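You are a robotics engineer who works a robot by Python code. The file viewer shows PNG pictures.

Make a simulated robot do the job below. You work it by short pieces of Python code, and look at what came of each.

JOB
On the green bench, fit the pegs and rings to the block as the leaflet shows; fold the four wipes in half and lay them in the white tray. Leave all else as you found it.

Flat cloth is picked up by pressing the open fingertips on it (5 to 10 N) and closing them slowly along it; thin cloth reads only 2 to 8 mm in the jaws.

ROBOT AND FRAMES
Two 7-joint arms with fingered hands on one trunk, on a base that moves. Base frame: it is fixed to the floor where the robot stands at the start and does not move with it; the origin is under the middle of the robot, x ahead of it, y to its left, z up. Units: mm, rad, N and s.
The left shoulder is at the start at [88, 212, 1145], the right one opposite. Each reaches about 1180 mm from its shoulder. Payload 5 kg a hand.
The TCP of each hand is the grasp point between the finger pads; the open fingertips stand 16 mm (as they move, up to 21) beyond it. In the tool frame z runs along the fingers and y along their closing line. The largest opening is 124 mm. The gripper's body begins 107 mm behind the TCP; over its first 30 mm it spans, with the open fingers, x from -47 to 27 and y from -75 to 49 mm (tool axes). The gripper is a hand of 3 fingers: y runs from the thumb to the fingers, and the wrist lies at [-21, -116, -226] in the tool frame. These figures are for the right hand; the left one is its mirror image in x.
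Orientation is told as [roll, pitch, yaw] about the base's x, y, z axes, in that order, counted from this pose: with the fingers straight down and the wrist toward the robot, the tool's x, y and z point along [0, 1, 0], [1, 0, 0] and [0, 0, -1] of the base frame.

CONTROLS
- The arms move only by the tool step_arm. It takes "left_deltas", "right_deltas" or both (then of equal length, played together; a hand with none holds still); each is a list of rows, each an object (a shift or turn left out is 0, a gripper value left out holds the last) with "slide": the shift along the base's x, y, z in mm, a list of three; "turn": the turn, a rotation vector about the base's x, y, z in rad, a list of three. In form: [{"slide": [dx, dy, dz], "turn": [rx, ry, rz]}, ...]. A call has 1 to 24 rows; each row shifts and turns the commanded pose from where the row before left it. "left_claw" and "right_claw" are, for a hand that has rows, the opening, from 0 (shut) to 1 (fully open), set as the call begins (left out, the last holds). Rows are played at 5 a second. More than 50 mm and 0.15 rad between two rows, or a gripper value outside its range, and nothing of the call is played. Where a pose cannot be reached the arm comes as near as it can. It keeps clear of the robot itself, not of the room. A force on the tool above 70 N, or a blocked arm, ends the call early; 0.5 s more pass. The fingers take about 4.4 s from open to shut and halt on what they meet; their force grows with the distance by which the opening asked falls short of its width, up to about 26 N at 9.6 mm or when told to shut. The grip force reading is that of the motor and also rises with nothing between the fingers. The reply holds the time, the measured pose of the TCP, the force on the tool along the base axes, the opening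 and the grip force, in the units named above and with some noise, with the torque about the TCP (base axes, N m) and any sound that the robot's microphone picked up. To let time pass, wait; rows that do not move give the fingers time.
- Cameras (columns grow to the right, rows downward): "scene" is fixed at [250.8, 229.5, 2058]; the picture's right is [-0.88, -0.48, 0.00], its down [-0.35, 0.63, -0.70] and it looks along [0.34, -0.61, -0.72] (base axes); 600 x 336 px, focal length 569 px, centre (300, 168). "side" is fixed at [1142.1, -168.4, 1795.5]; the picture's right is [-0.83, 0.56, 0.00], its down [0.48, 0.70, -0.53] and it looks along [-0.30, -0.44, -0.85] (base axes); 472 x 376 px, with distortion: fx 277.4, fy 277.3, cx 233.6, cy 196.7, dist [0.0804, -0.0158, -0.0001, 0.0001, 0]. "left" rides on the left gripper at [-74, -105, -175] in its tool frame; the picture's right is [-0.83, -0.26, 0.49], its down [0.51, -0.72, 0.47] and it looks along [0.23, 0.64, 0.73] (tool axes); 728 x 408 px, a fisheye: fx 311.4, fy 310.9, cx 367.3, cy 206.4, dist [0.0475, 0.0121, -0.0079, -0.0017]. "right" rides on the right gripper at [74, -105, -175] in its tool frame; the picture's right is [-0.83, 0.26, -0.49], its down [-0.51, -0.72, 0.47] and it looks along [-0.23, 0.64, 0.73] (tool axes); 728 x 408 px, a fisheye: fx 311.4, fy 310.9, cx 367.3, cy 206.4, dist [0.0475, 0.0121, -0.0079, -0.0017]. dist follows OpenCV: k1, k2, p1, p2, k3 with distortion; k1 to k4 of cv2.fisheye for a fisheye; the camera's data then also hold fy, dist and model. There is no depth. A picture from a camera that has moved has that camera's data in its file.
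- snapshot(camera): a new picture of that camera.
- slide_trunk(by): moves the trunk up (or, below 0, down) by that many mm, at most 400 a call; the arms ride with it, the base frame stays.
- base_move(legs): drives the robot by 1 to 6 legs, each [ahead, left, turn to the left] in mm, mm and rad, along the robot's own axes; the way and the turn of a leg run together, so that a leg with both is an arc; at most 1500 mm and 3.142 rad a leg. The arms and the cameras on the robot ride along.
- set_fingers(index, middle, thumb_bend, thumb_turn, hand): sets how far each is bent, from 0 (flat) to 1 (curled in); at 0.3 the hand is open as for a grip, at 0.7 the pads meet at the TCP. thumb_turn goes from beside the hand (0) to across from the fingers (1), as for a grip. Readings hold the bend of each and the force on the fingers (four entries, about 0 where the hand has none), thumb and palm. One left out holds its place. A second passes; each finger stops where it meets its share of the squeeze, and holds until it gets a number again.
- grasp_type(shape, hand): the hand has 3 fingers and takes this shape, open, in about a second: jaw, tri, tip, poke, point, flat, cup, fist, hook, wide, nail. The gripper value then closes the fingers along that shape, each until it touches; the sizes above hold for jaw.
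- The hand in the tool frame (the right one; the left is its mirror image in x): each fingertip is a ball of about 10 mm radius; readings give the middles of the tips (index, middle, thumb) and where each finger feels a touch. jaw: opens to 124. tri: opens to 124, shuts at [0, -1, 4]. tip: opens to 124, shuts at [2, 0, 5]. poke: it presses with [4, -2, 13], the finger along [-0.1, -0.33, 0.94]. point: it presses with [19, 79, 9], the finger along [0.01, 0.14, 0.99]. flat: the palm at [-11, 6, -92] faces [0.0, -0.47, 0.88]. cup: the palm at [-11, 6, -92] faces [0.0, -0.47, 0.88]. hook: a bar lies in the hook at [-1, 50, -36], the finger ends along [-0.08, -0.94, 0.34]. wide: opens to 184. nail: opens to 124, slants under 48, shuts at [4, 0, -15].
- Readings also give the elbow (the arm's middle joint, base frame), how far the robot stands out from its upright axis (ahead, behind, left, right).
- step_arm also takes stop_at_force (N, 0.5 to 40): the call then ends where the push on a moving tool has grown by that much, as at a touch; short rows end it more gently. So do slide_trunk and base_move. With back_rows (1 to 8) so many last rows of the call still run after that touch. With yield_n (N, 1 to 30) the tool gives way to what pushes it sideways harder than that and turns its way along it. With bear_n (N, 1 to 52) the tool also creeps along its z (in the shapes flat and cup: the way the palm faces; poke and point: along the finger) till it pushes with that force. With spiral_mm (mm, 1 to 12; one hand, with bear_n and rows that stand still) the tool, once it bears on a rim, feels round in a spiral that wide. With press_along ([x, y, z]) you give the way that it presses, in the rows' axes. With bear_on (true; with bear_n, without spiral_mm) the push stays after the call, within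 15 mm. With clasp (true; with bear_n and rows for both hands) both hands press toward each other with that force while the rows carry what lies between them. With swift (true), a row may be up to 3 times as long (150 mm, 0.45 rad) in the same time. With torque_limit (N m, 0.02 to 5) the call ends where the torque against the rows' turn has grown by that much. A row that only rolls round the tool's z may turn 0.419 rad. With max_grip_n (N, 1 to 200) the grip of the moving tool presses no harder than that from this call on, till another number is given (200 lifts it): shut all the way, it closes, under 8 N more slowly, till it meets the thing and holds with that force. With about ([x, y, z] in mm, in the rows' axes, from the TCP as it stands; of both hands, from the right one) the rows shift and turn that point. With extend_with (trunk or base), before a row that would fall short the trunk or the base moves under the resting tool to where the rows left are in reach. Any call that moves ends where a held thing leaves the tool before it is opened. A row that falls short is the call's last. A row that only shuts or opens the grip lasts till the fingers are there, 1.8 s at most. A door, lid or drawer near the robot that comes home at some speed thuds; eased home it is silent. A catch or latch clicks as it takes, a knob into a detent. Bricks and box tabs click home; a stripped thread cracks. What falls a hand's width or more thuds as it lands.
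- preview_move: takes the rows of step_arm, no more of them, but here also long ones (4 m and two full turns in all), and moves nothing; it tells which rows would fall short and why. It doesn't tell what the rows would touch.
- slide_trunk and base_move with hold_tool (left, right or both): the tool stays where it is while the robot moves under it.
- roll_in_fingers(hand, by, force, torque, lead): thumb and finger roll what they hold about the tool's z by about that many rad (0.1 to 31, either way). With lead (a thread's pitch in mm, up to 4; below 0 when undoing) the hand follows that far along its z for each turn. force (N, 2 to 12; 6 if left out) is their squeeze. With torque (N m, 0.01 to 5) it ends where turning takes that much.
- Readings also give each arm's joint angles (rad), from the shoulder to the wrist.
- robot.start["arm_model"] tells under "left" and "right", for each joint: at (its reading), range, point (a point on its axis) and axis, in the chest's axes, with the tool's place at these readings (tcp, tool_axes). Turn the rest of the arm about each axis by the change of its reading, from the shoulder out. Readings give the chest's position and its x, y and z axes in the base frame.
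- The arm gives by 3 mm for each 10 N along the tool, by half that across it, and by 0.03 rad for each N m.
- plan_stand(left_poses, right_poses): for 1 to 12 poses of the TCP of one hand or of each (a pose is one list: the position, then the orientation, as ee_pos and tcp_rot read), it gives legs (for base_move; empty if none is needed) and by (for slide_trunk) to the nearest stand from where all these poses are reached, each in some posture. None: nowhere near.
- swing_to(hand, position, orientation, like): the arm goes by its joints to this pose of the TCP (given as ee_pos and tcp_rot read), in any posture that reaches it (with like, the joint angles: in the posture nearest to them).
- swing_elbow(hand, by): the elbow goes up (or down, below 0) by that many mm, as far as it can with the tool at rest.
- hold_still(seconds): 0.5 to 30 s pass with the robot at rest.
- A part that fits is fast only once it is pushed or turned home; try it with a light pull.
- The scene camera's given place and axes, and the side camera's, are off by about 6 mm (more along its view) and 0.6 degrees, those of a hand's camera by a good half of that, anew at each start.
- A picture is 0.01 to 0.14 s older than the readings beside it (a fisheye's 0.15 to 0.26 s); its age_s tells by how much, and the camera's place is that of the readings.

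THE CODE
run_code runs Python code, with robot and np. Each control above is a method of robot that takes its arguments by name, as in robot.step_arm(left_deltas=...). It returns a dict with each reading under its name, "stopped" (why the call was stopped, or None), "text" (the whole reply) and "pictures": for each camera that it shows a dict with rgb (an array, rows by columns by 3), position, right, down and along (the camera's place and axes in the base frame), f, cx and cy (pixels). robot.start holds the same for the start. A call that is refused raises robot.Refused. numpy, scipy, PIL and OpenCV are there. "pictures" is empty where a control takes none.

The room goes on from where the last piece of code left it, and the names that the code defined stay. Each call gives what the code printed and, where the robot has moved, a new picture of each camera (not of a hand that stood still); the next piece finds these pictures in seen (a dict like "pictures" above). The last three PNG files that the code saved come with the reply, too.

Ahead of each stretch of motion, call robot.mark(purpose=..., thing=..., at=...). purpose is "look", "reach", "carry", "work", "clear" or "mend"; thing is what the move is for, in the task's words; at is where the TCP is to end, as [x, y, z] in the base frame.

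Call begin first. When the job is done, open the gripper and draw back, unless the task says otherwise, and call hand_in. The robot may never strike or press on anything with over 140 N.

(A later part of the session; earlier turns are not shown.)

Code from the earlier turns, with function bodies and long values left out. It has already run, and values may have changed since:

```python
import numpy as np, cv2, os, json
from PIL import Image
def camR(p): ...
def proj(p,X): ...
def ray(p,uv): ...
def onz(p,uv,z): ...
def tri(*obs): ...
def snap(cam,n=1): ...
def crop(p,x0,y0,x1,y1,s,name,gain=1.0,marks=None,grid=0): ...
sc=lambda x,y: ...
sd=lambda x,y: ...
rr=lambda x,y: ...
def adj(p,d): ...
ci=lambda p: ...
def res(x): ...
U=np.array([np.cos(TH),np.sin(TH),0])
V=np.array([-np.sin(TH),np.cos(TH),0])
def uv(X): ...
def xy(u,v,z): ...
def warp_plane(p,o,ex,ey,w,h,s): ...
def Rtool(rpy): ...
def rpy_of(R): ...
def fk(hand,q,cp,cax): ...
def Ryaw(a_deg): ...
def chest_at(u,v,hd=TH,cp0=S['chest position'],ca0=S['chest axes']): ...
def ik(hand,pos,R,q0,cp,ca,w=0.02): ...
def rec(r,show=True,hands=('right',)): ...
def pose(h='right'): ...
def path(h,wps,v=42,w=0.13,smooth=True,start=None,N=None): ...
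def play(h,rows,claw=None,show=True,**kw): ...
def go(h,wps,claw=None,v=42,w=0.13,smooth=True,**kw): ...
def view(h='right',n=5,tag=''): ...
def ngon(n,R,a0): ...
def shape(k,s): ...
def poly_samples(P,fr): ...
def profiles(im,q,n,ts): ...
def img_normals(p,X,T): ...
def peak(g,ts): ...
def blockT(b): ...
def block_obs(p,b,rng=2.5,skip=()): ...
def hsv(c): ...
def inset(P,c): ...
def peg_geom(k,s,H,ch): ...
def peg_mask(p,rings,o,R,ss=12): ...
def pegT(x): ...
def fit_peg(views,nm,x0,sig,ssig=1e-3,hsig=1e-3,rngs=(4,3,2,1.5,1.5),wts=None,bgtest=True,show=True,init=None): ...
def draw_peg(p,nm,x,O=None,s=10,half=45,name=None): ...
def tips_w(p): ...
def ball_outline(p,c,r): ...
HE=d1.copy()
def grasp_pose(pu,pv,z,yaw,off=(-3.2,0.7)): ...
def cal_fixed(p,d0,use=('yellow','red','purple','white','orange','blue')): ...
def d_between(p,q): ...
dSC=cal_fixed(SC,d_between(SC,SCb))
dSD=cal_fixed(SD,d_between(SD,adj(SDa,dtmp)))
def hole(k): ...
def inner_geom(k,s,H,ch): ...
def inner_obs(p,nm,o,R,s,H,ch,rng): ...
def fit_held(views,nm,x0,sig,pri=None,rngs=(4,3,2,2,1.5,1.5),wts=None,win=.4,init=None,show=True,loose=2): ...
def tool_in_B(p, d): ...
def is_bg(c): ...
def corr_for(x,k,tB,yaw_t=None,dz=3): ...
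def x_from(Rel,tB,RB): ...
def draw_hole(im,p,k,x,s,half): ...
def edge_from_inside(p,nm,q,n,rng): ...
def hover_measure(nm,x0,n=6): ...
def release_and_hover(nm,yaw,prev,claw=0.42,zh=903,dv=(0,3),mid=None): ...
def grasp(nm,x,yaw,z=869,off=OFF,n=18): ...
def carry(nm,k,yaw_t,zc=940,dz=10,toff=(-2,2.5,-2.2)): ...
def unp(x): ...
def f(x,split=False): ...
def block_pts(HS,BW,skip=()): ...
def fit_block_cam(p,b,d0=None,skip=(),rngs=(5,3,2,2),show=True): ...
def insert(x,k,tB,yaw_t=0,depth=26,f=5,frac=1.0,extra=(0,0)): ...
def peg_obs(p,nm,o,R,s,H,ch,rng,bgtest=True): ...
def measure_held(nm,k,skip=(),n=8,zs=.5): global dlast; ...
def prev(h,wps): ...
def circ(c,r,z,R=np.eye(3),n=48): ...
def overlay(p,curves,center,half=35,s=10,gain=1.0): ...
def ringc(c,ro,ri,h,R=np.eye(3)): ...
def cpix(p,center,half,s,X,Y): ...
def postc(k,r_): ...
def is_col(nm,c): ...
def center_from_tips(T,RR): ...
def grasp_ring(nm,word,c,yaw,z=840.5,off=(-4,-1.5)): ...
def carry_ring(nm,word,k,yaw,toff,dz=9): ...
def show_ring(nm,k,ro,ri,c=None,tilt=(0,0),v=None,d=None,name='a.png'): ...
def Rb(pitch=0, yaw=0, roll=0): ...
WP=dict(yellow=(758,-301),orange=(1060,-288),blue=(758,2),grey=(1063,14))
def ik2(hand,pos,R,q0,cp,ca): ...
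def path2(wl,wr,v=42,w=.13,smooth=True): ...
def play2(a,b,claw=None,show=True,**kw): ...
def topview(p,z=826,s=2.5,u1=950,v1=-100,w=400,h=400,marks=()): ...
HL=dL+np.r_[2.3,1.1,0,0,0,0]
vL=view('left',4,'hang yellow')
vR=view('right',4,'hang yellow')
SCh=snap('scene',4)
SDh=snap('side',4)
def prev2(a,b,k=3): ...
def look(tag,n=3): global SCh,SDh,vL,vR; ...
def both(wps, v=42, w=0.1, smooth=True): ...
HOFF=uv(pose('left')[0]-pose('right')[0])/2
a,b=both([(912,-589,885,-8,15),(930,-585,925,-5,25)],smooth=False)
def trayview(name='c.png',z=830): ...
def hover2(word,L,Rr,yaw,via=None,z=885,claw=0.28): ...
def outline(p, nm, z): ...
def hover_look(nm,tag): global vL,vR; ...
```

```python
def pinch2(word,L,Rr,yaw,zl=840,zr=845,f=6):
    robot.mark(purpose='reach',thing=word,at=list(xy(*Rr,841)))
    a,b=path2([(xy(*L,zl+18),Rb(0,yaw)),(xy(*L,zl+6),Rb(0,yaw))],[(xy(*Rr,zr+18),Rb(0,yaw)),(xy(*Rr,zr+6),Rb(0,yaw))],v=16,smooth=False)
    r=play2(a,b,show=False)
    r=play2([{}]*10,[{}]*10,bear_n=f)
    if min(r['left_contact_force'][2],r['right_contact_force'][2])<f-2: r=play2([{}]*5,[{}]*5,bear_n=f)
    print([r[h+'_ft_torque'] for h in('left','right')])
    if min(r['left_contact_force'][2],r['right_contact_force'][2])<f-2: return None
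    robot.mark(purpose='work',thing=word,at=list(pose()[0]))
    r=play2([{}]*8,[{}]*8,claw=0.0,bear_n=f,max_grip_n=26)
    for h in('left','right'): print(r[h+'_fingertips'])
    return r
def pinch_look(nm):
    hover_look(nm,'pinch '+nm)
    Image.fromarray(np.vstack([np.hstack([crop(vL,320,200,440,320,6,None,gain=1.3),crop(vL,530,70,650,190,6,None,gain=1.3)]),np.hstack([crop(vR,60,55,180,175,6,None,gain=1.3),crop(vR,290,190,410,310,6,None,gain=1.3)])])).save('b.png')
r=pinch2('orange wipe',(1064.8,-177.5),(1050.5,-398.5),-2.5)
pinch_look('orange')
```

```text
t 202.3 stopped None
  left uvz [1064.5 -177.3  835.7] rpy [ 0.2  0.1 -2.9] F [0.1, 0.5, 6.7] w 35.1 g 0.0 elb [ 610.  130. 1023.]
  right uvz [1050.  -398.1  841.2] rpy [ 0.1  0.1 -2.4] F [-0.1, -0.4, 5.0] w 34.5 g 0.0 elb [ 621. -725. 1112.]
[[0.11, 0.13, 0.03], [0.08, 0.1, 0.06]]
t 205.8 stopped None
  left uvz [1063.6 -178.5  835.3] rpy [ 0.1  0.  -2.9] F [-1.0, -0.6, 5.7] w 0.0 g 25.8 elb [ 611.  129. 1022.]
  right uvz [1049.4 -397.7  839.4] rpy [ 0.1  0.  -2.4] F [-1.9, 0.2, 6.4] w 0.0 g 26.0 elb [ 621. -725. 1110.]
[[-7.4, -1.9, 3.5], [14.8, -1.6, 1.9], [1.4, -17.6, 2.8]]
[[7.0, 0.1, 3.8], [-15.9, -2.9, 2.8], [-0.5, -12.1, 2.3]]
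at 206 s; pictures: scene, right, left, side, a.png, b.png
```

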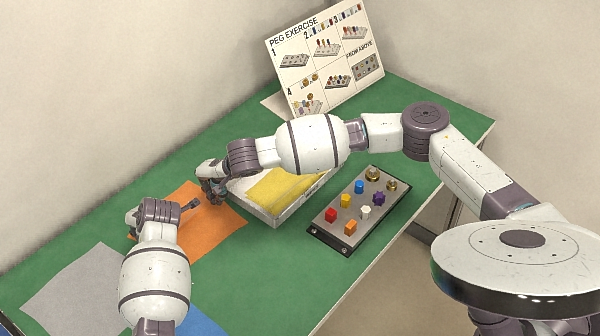

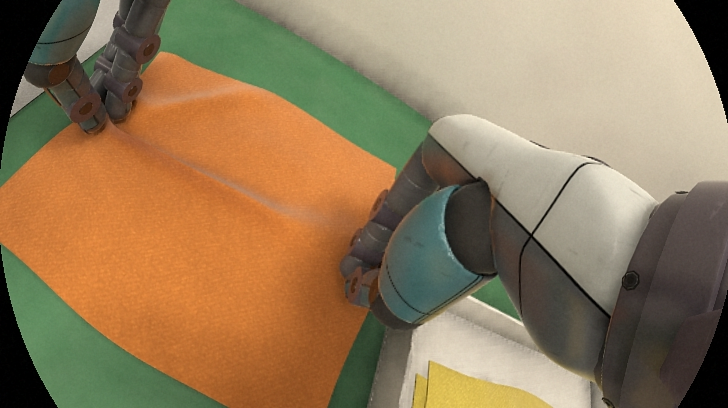

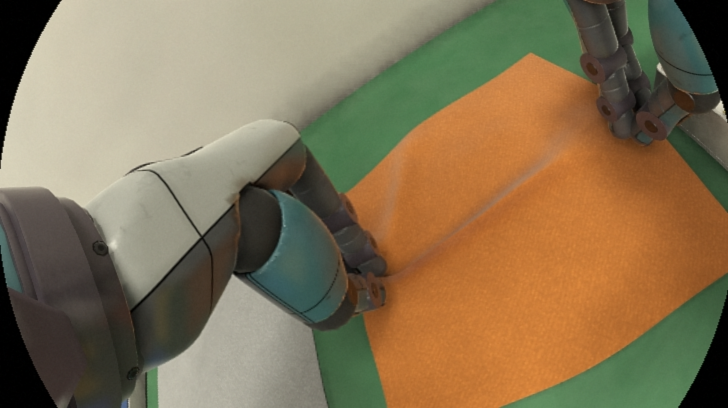

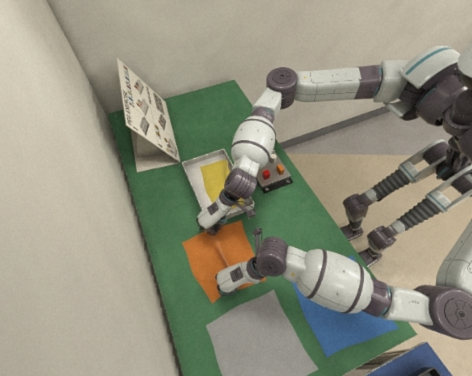

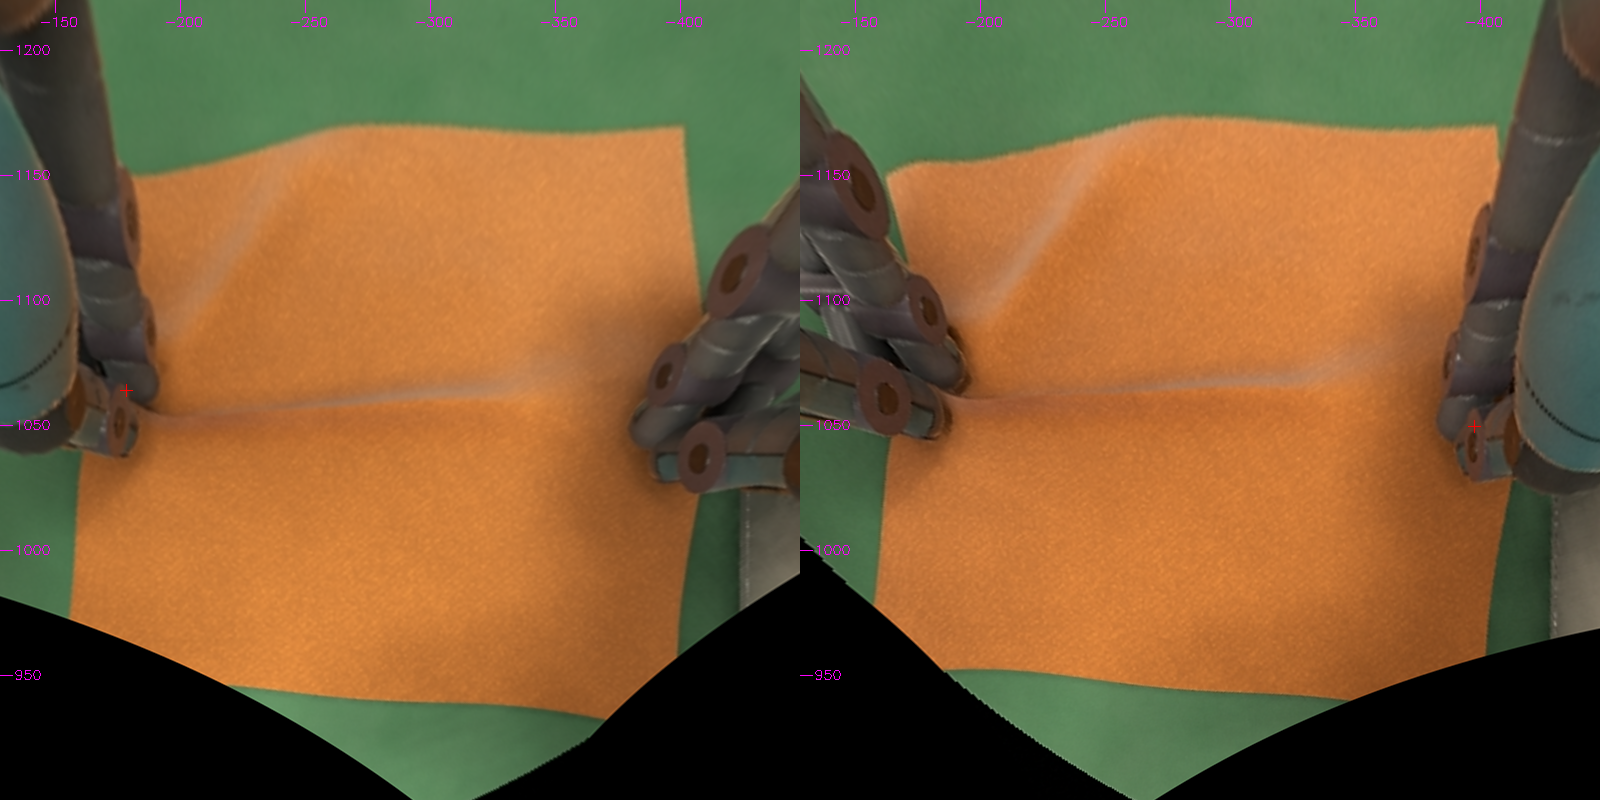

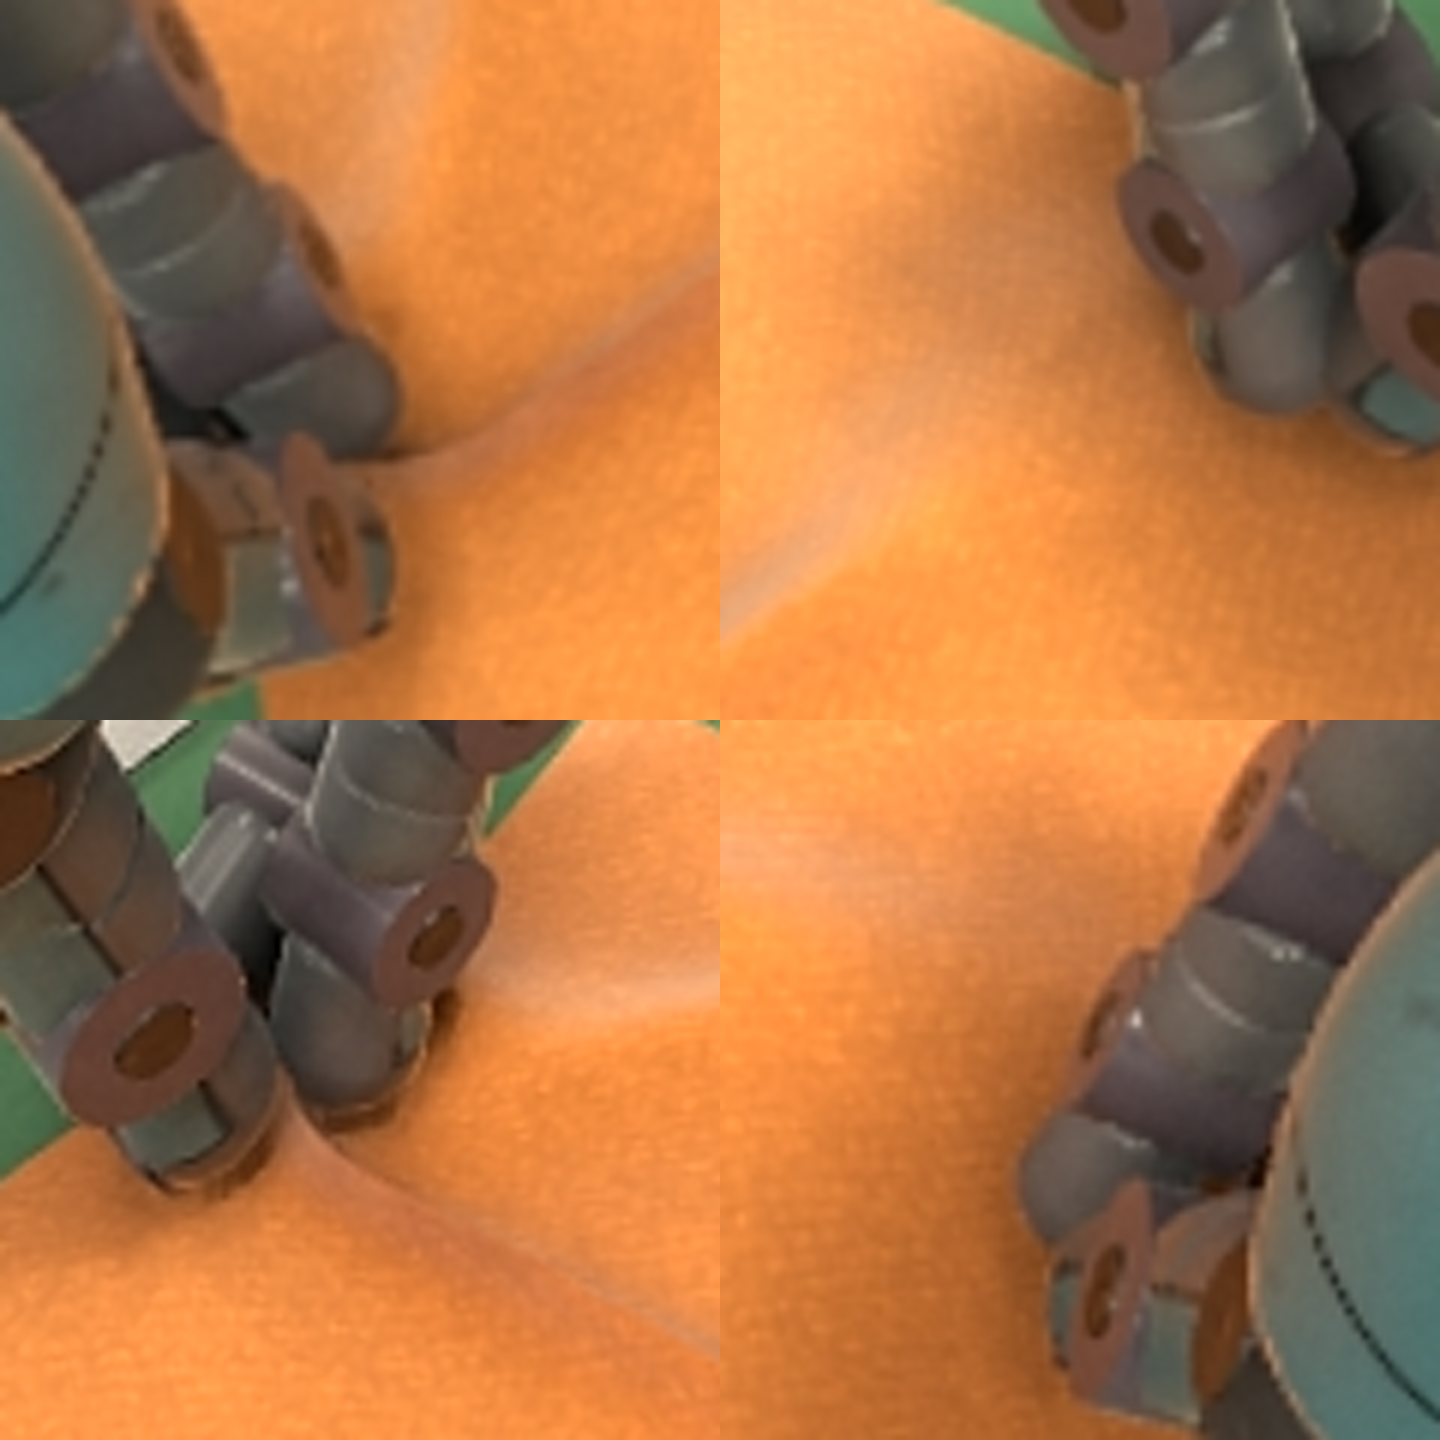

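```python
robot.mark(purpose='mend',thing='orange wipe',at=list(pose()[0]+[0,0,12]))
r=play('right',[dict(slide=[0,0,6.]),dict(slide=[0,0,8.])])
print(r['right_fingertips'],r['left_contact_force'])
pinch_look('orange')
```

```text
t 207.1 stopped stopped in row 2 (right hand): the held thing left the tool; the commanded pose is now the measured one
  right uvz [1050.1 -398.3  850.1] rpy [ 0.1  0.  -2.5] F [0.1, 0.4, 0.0] w 0.0 g 26.3 elb [ 621. -726. 1114.]
STOPPED stopped in row 2 (right hand): the held thing left the tool; the commanded pose is now the measured one
[[9.9, 1.2, 2.4], [-14.5, -1.0, 1.7], [0.0, -8.8, 1.0]] [-1.7, -0.3, 2.7]
at 207 s; pictures: scene, right, side, a.png, b.png
```

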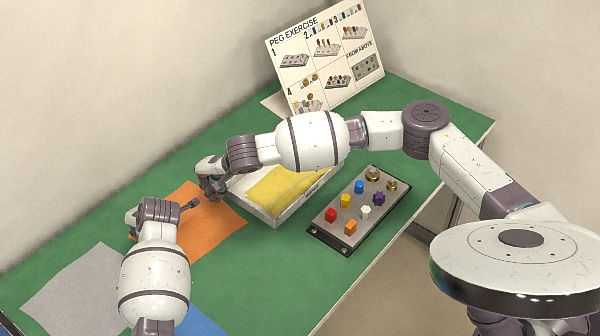

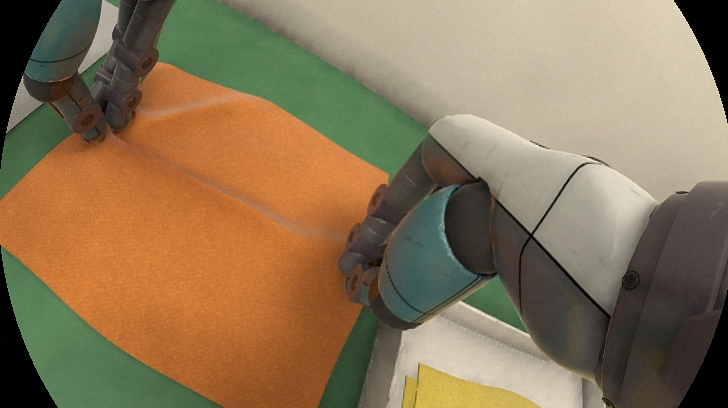

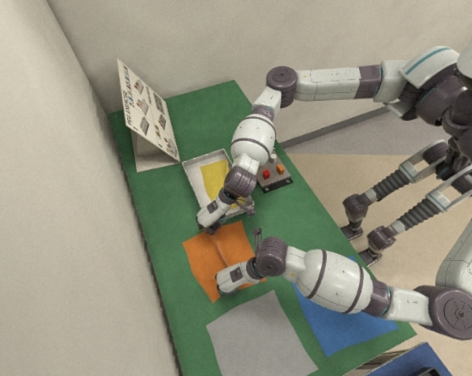

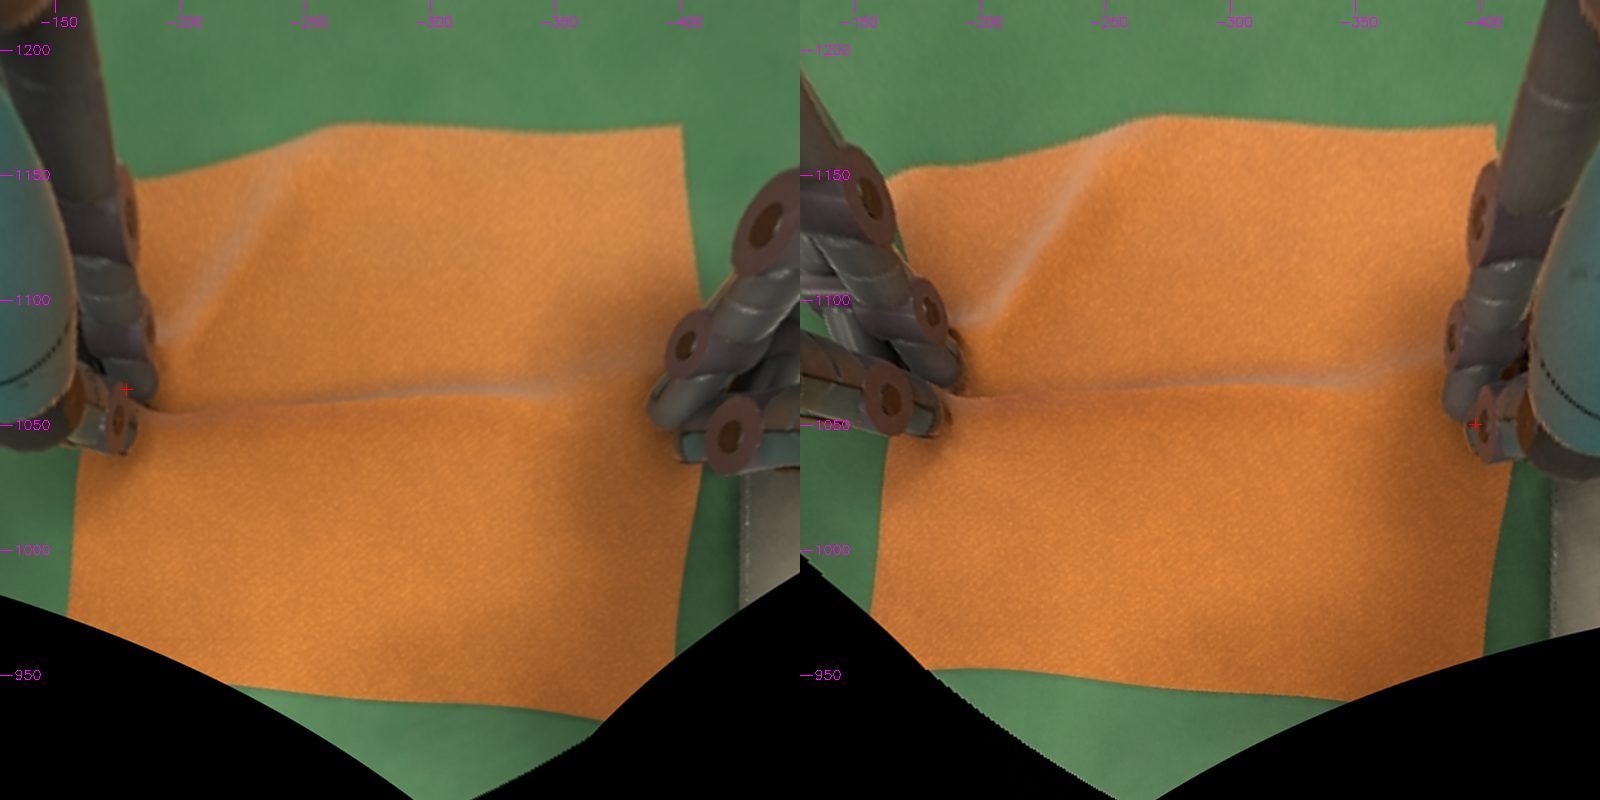

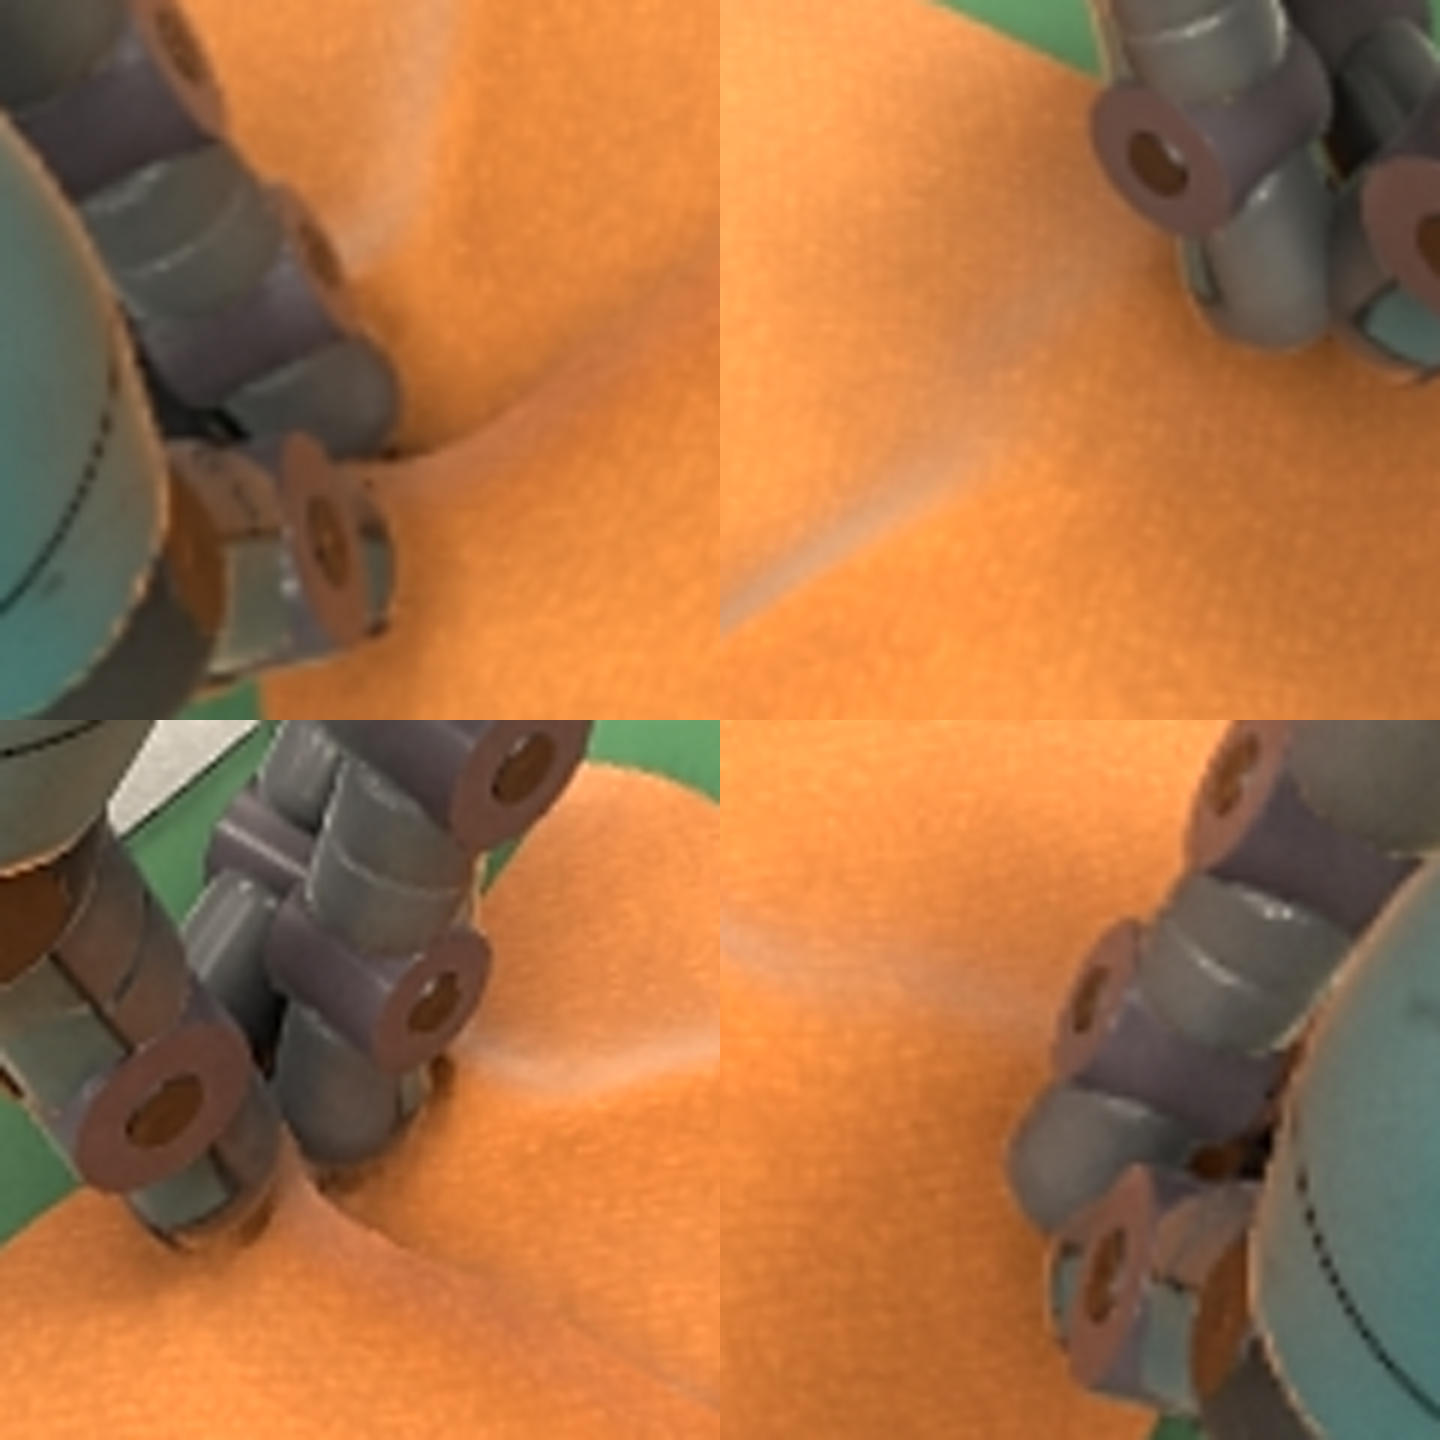

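```python
robot.mark(purpose='mend',thing='orange wipe',at=list(xy(1049,-393,841)))
r=play('right',[dict(slide=list(xy(-.3,1.3,0)))]*4+[{}]*4,claw=0.42)
r=play('right',[{}]*10,bear_n=7)
print(r['right_ft_torque'],r['right_fingertips'])
robot.mark(purpose='work',thing='orange wipe',at=list(pose()[0]))
r=play('right',[{}]*8,claw=0.0,bear_n=7,max_grip_n=22)
print(r['right_fingertips'],r['left_fingertips'])
pinch_look('orange')
```

```text
t 208.9 stopped None
  right uvz [1049.  -393.4  850.7] rpy [ 0.1  0.  -2.5] F [0.1, 0.1, -0.1] w 53.4 g 0.0 elb [ 621. -724. 1114.]
t 211.4 stopped None
  right uvz [1048.9 -392.9  841.3] rpy [ 0.1  0.3 -2.4] F [-0.7, -1.0, 5.7] w 51.6 g 0.1 elb [ 622. -721. 1108.]
[0.01, 0.28, 0.04] [[9.2, 35.0, 3.7], [-14.9, 36.3, 5.0], [-1.3, -36.5, 4.2]]
t 215.8 stopped None
  right uvz [1049.4 -392.2  840.9] rpy [ 0.1 -0.2 -2.5] F [-0.9, 1.2, 7.2] w 6.3 g 22.2 elb [ 622. -722. 1106.]
[[8.6, 7.4, 2.3], [-15.9, -1.2, 2.6], [1.4, -12.5, 0.3]] [[-6.5, 0.7, 3.8], [14.8, -1.6, 1.9], [1.4, -17.6, 2.8]]
at 216 s; pictures: scene, right, side, a.png, b.png
```

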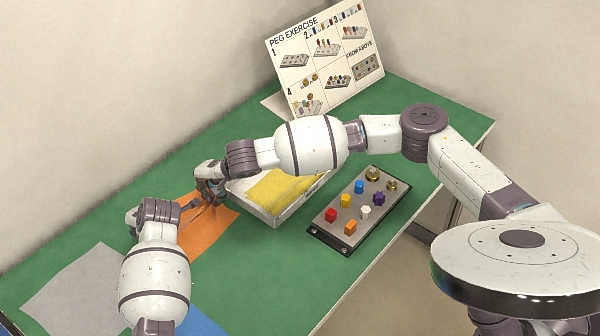

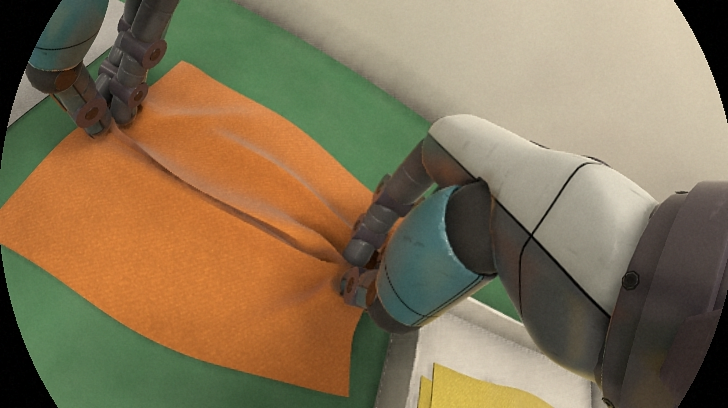

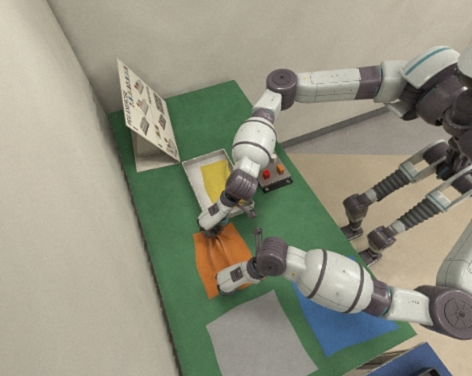

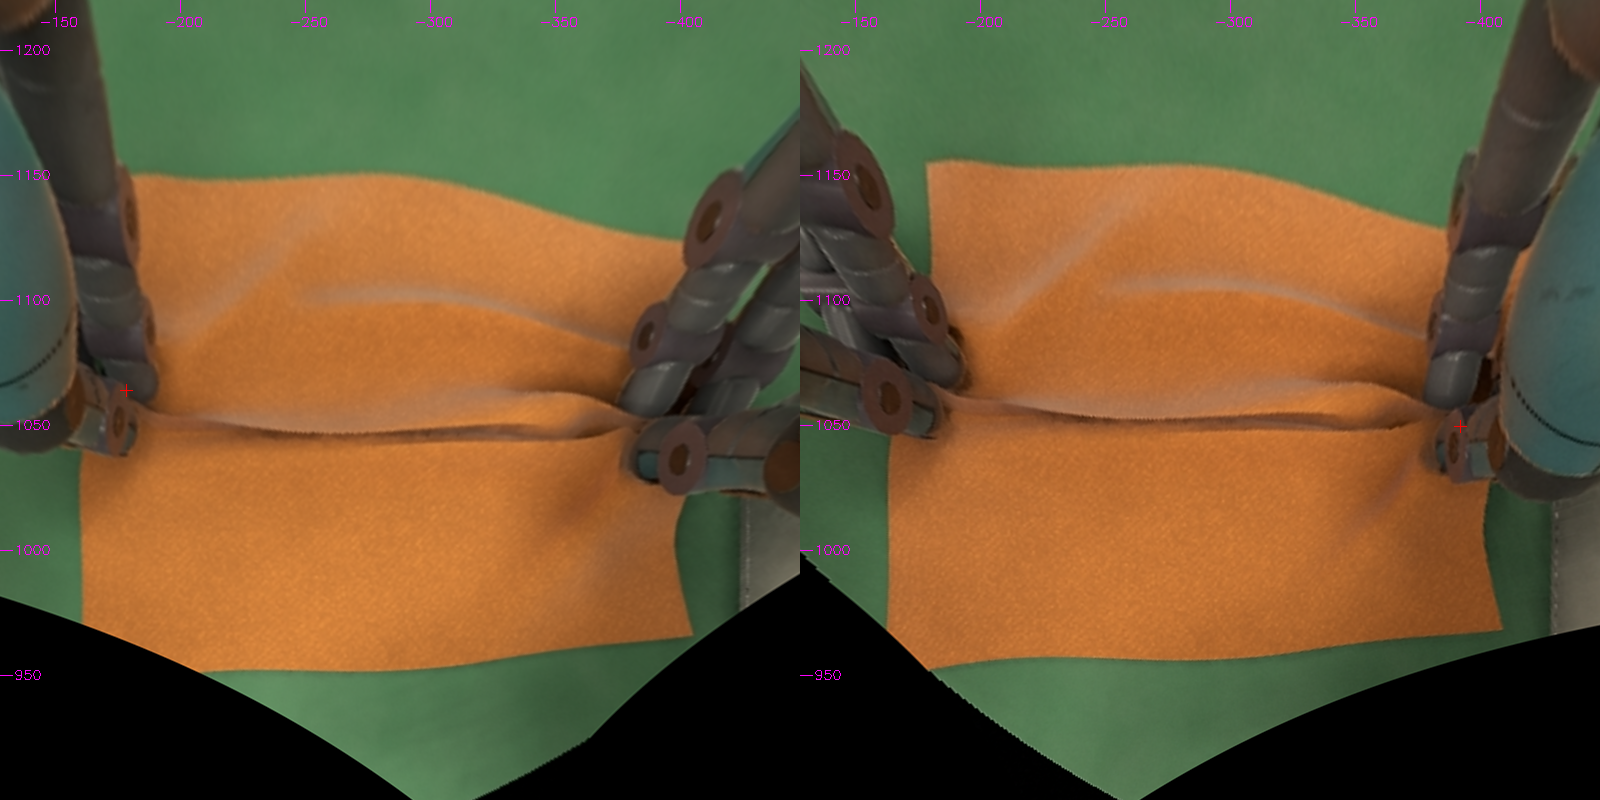

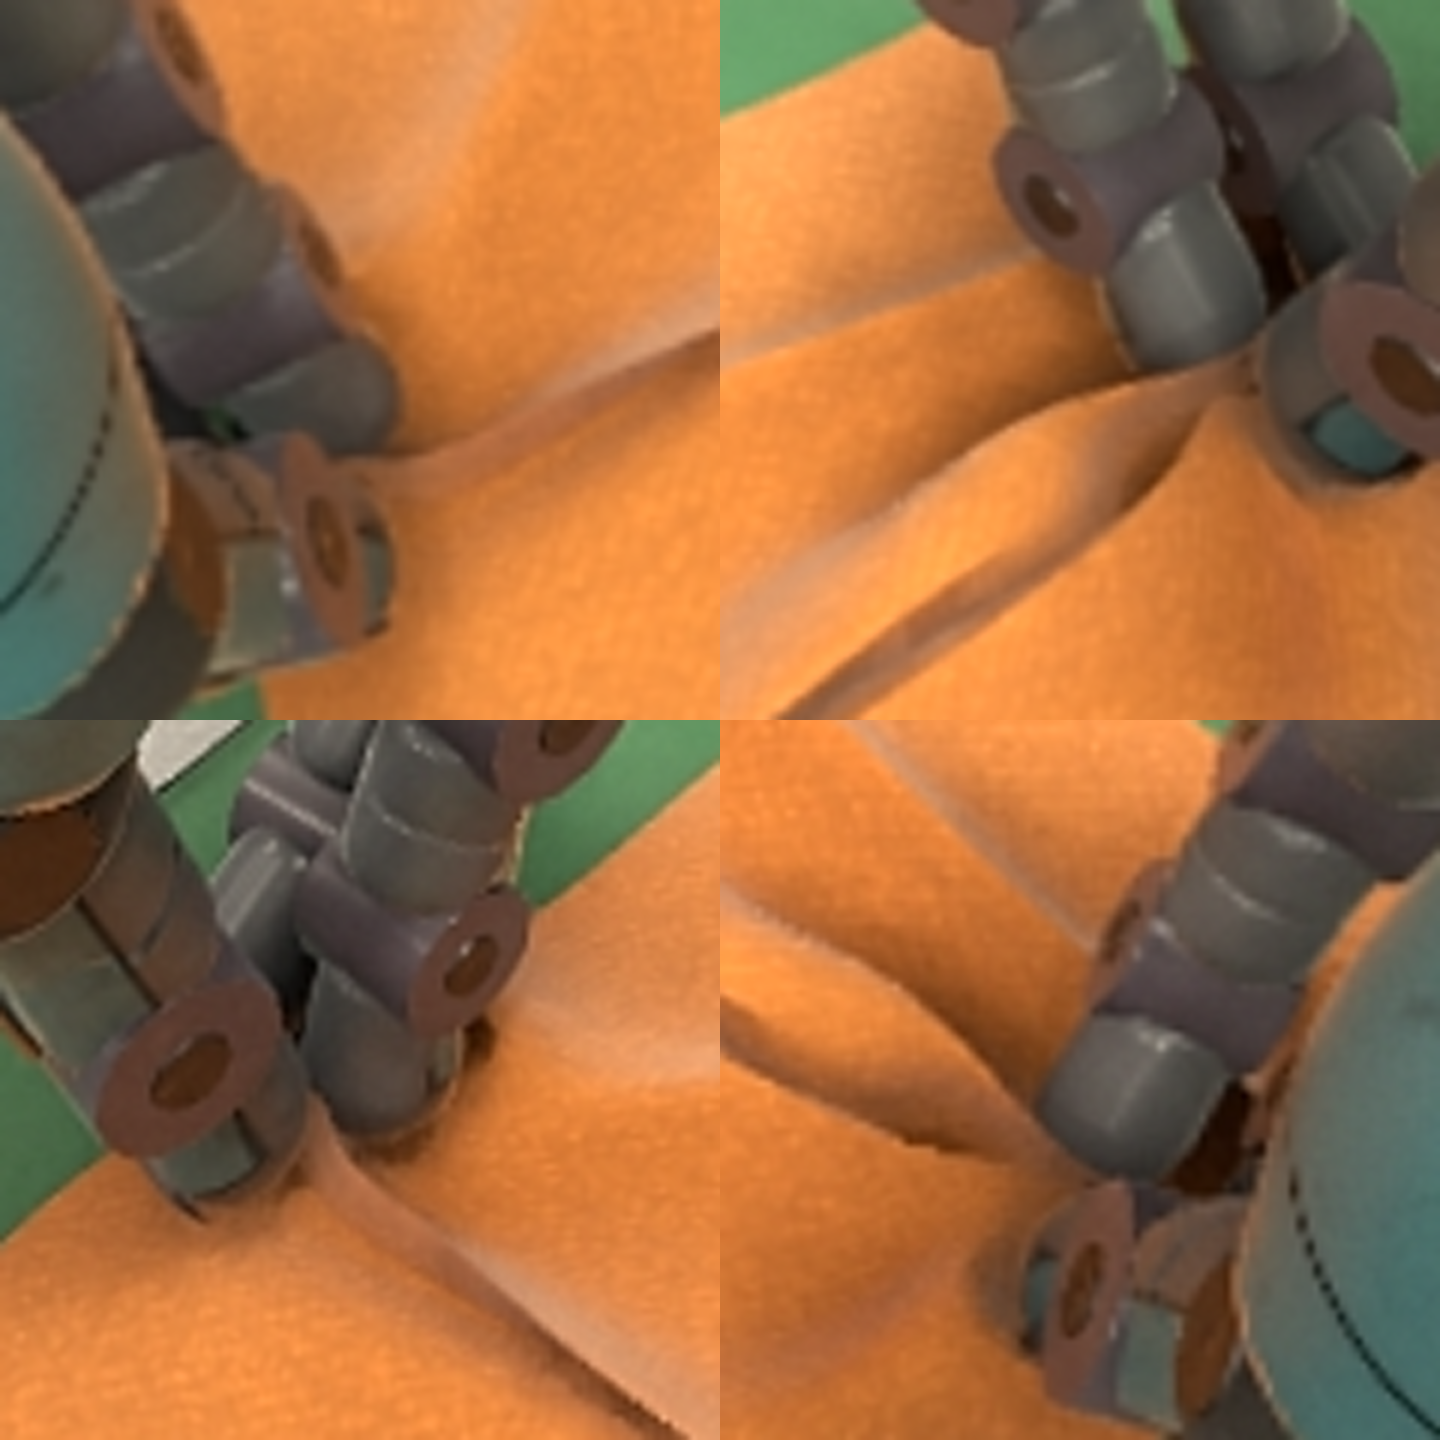

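```python
robot.mark(purpose='work',thing='orange wipe',at=list(pose()[0]+[0,0,160]))
rows=[dict(slide=[0,0,float(z)]) for z in (4,6,8,12,16,20,22,22,22,18,10,4)]
r=play2(rows,rows)
print(r['right_fingertips'],r['left_fingertips'])
look('hang orange')
```

```text
t 218.7 stopped None
  left uvz [1064.2 -178.6  998.4] rpy [ 0.2  0.1 -2.9] F [-0.4, -1.5, 0.6] w 0.0 g 25.5 elb [ 628.  124. 1097.]
  right uvz [1049.1 -393.3  999.9] rpy [ 0.2  0.  -2.4] F [0.0, 0.8, -0.2] w 4.8 g 22.6 elb [ 623. -723. 1180.]
[[9.3, 8.0, 3.4], [-15.9, -1.2, 2.6], [1.7, -11.1, 1.5]] [[-6.5, 0.7, 3.8], [14.8, -1.6, 1.9], [1.4, -17.6, 2.8]]
at 220 s; pictures: scene, right, left, side, a.png, b.png
```

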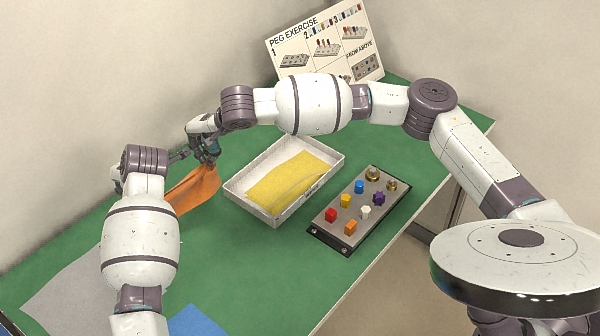

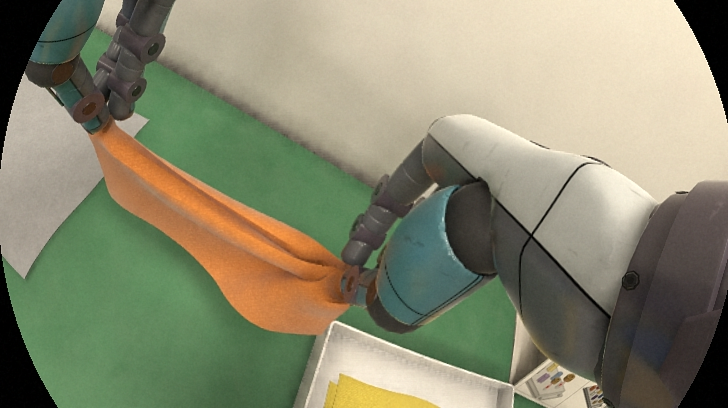

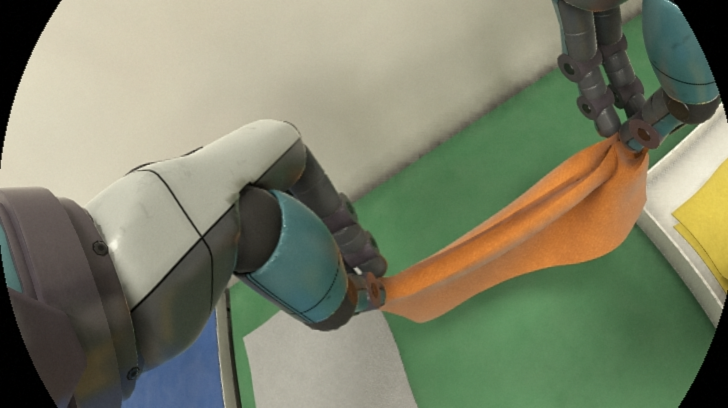

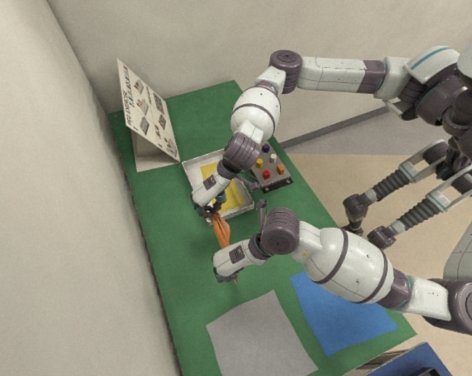

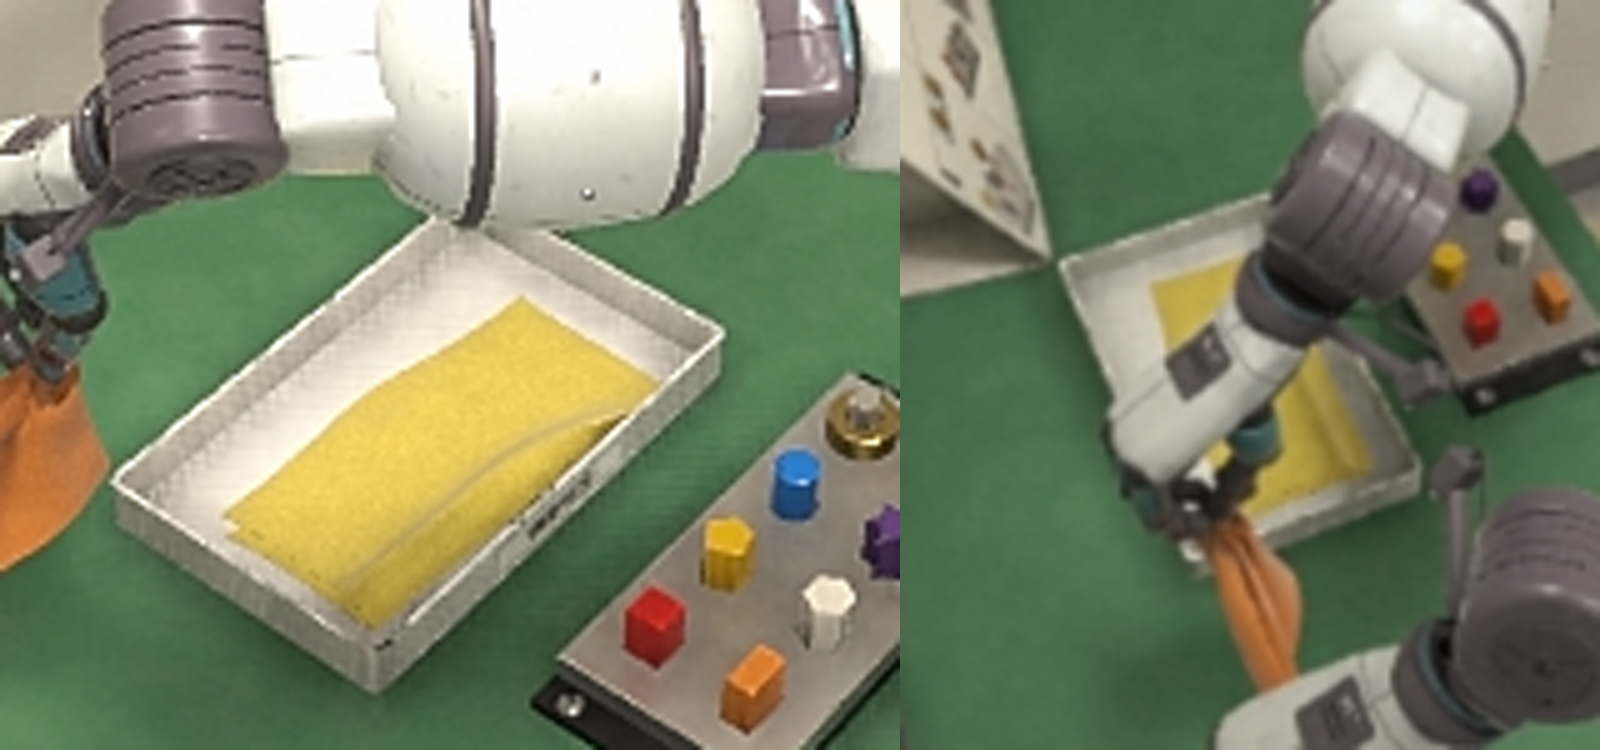

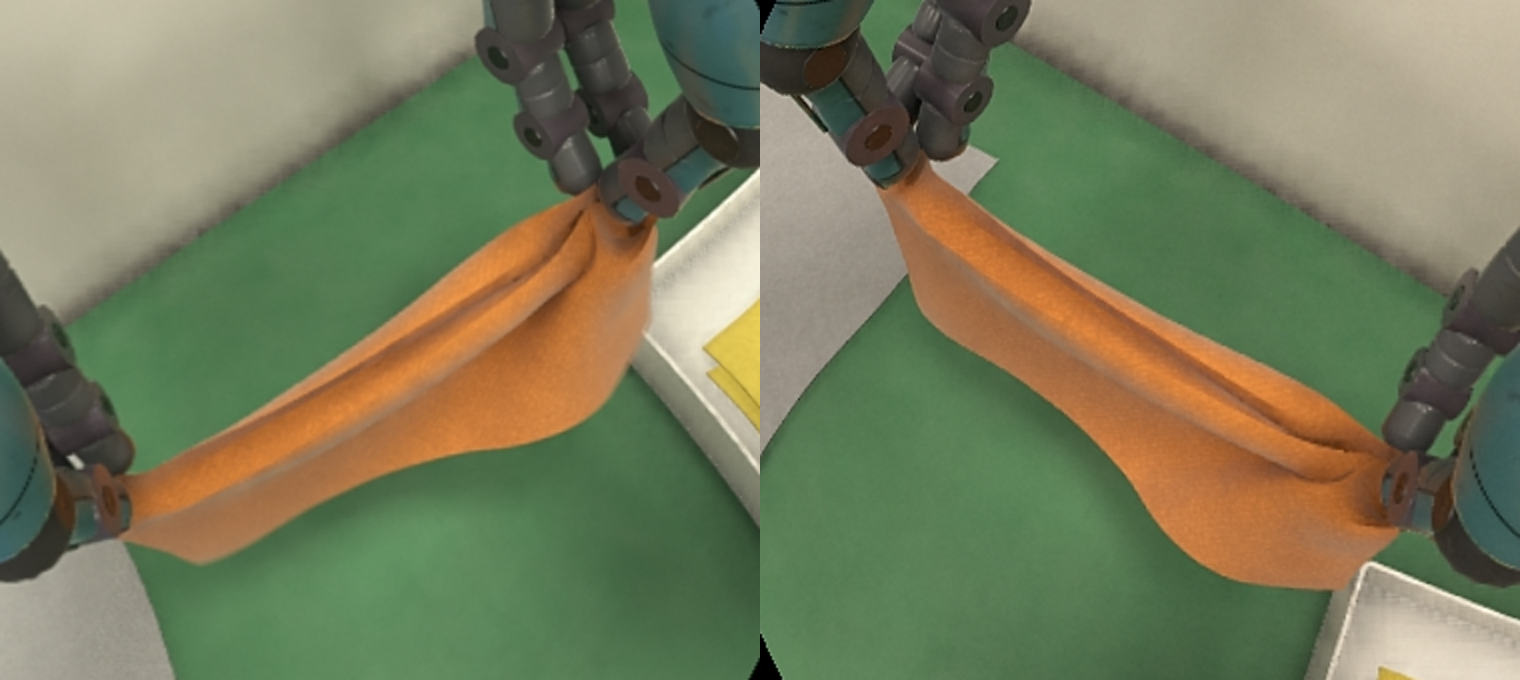

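```python
print(HOFF)
print(pose('left'),pose('right'))
look('ctx',1)
```

```text
[-1.248 99.184 -1.75 ]
(array([1010.6, -378.4,  998.4]), array([[ 0.241,  0.971, -0.   ],
       [ 0.971, -0.241,  0.003],
       [ 0.003, -0.001, -1.   ]])) (array([ 954.8, -586.3,  999.9]), array([[ 0.232,  0.973,  0.001],
       [ 0.973, -0.232,  0.003],
       [ 0.003, -0.   , -1.   ]]))
at 220 s; pictures: a.png, b.png
```

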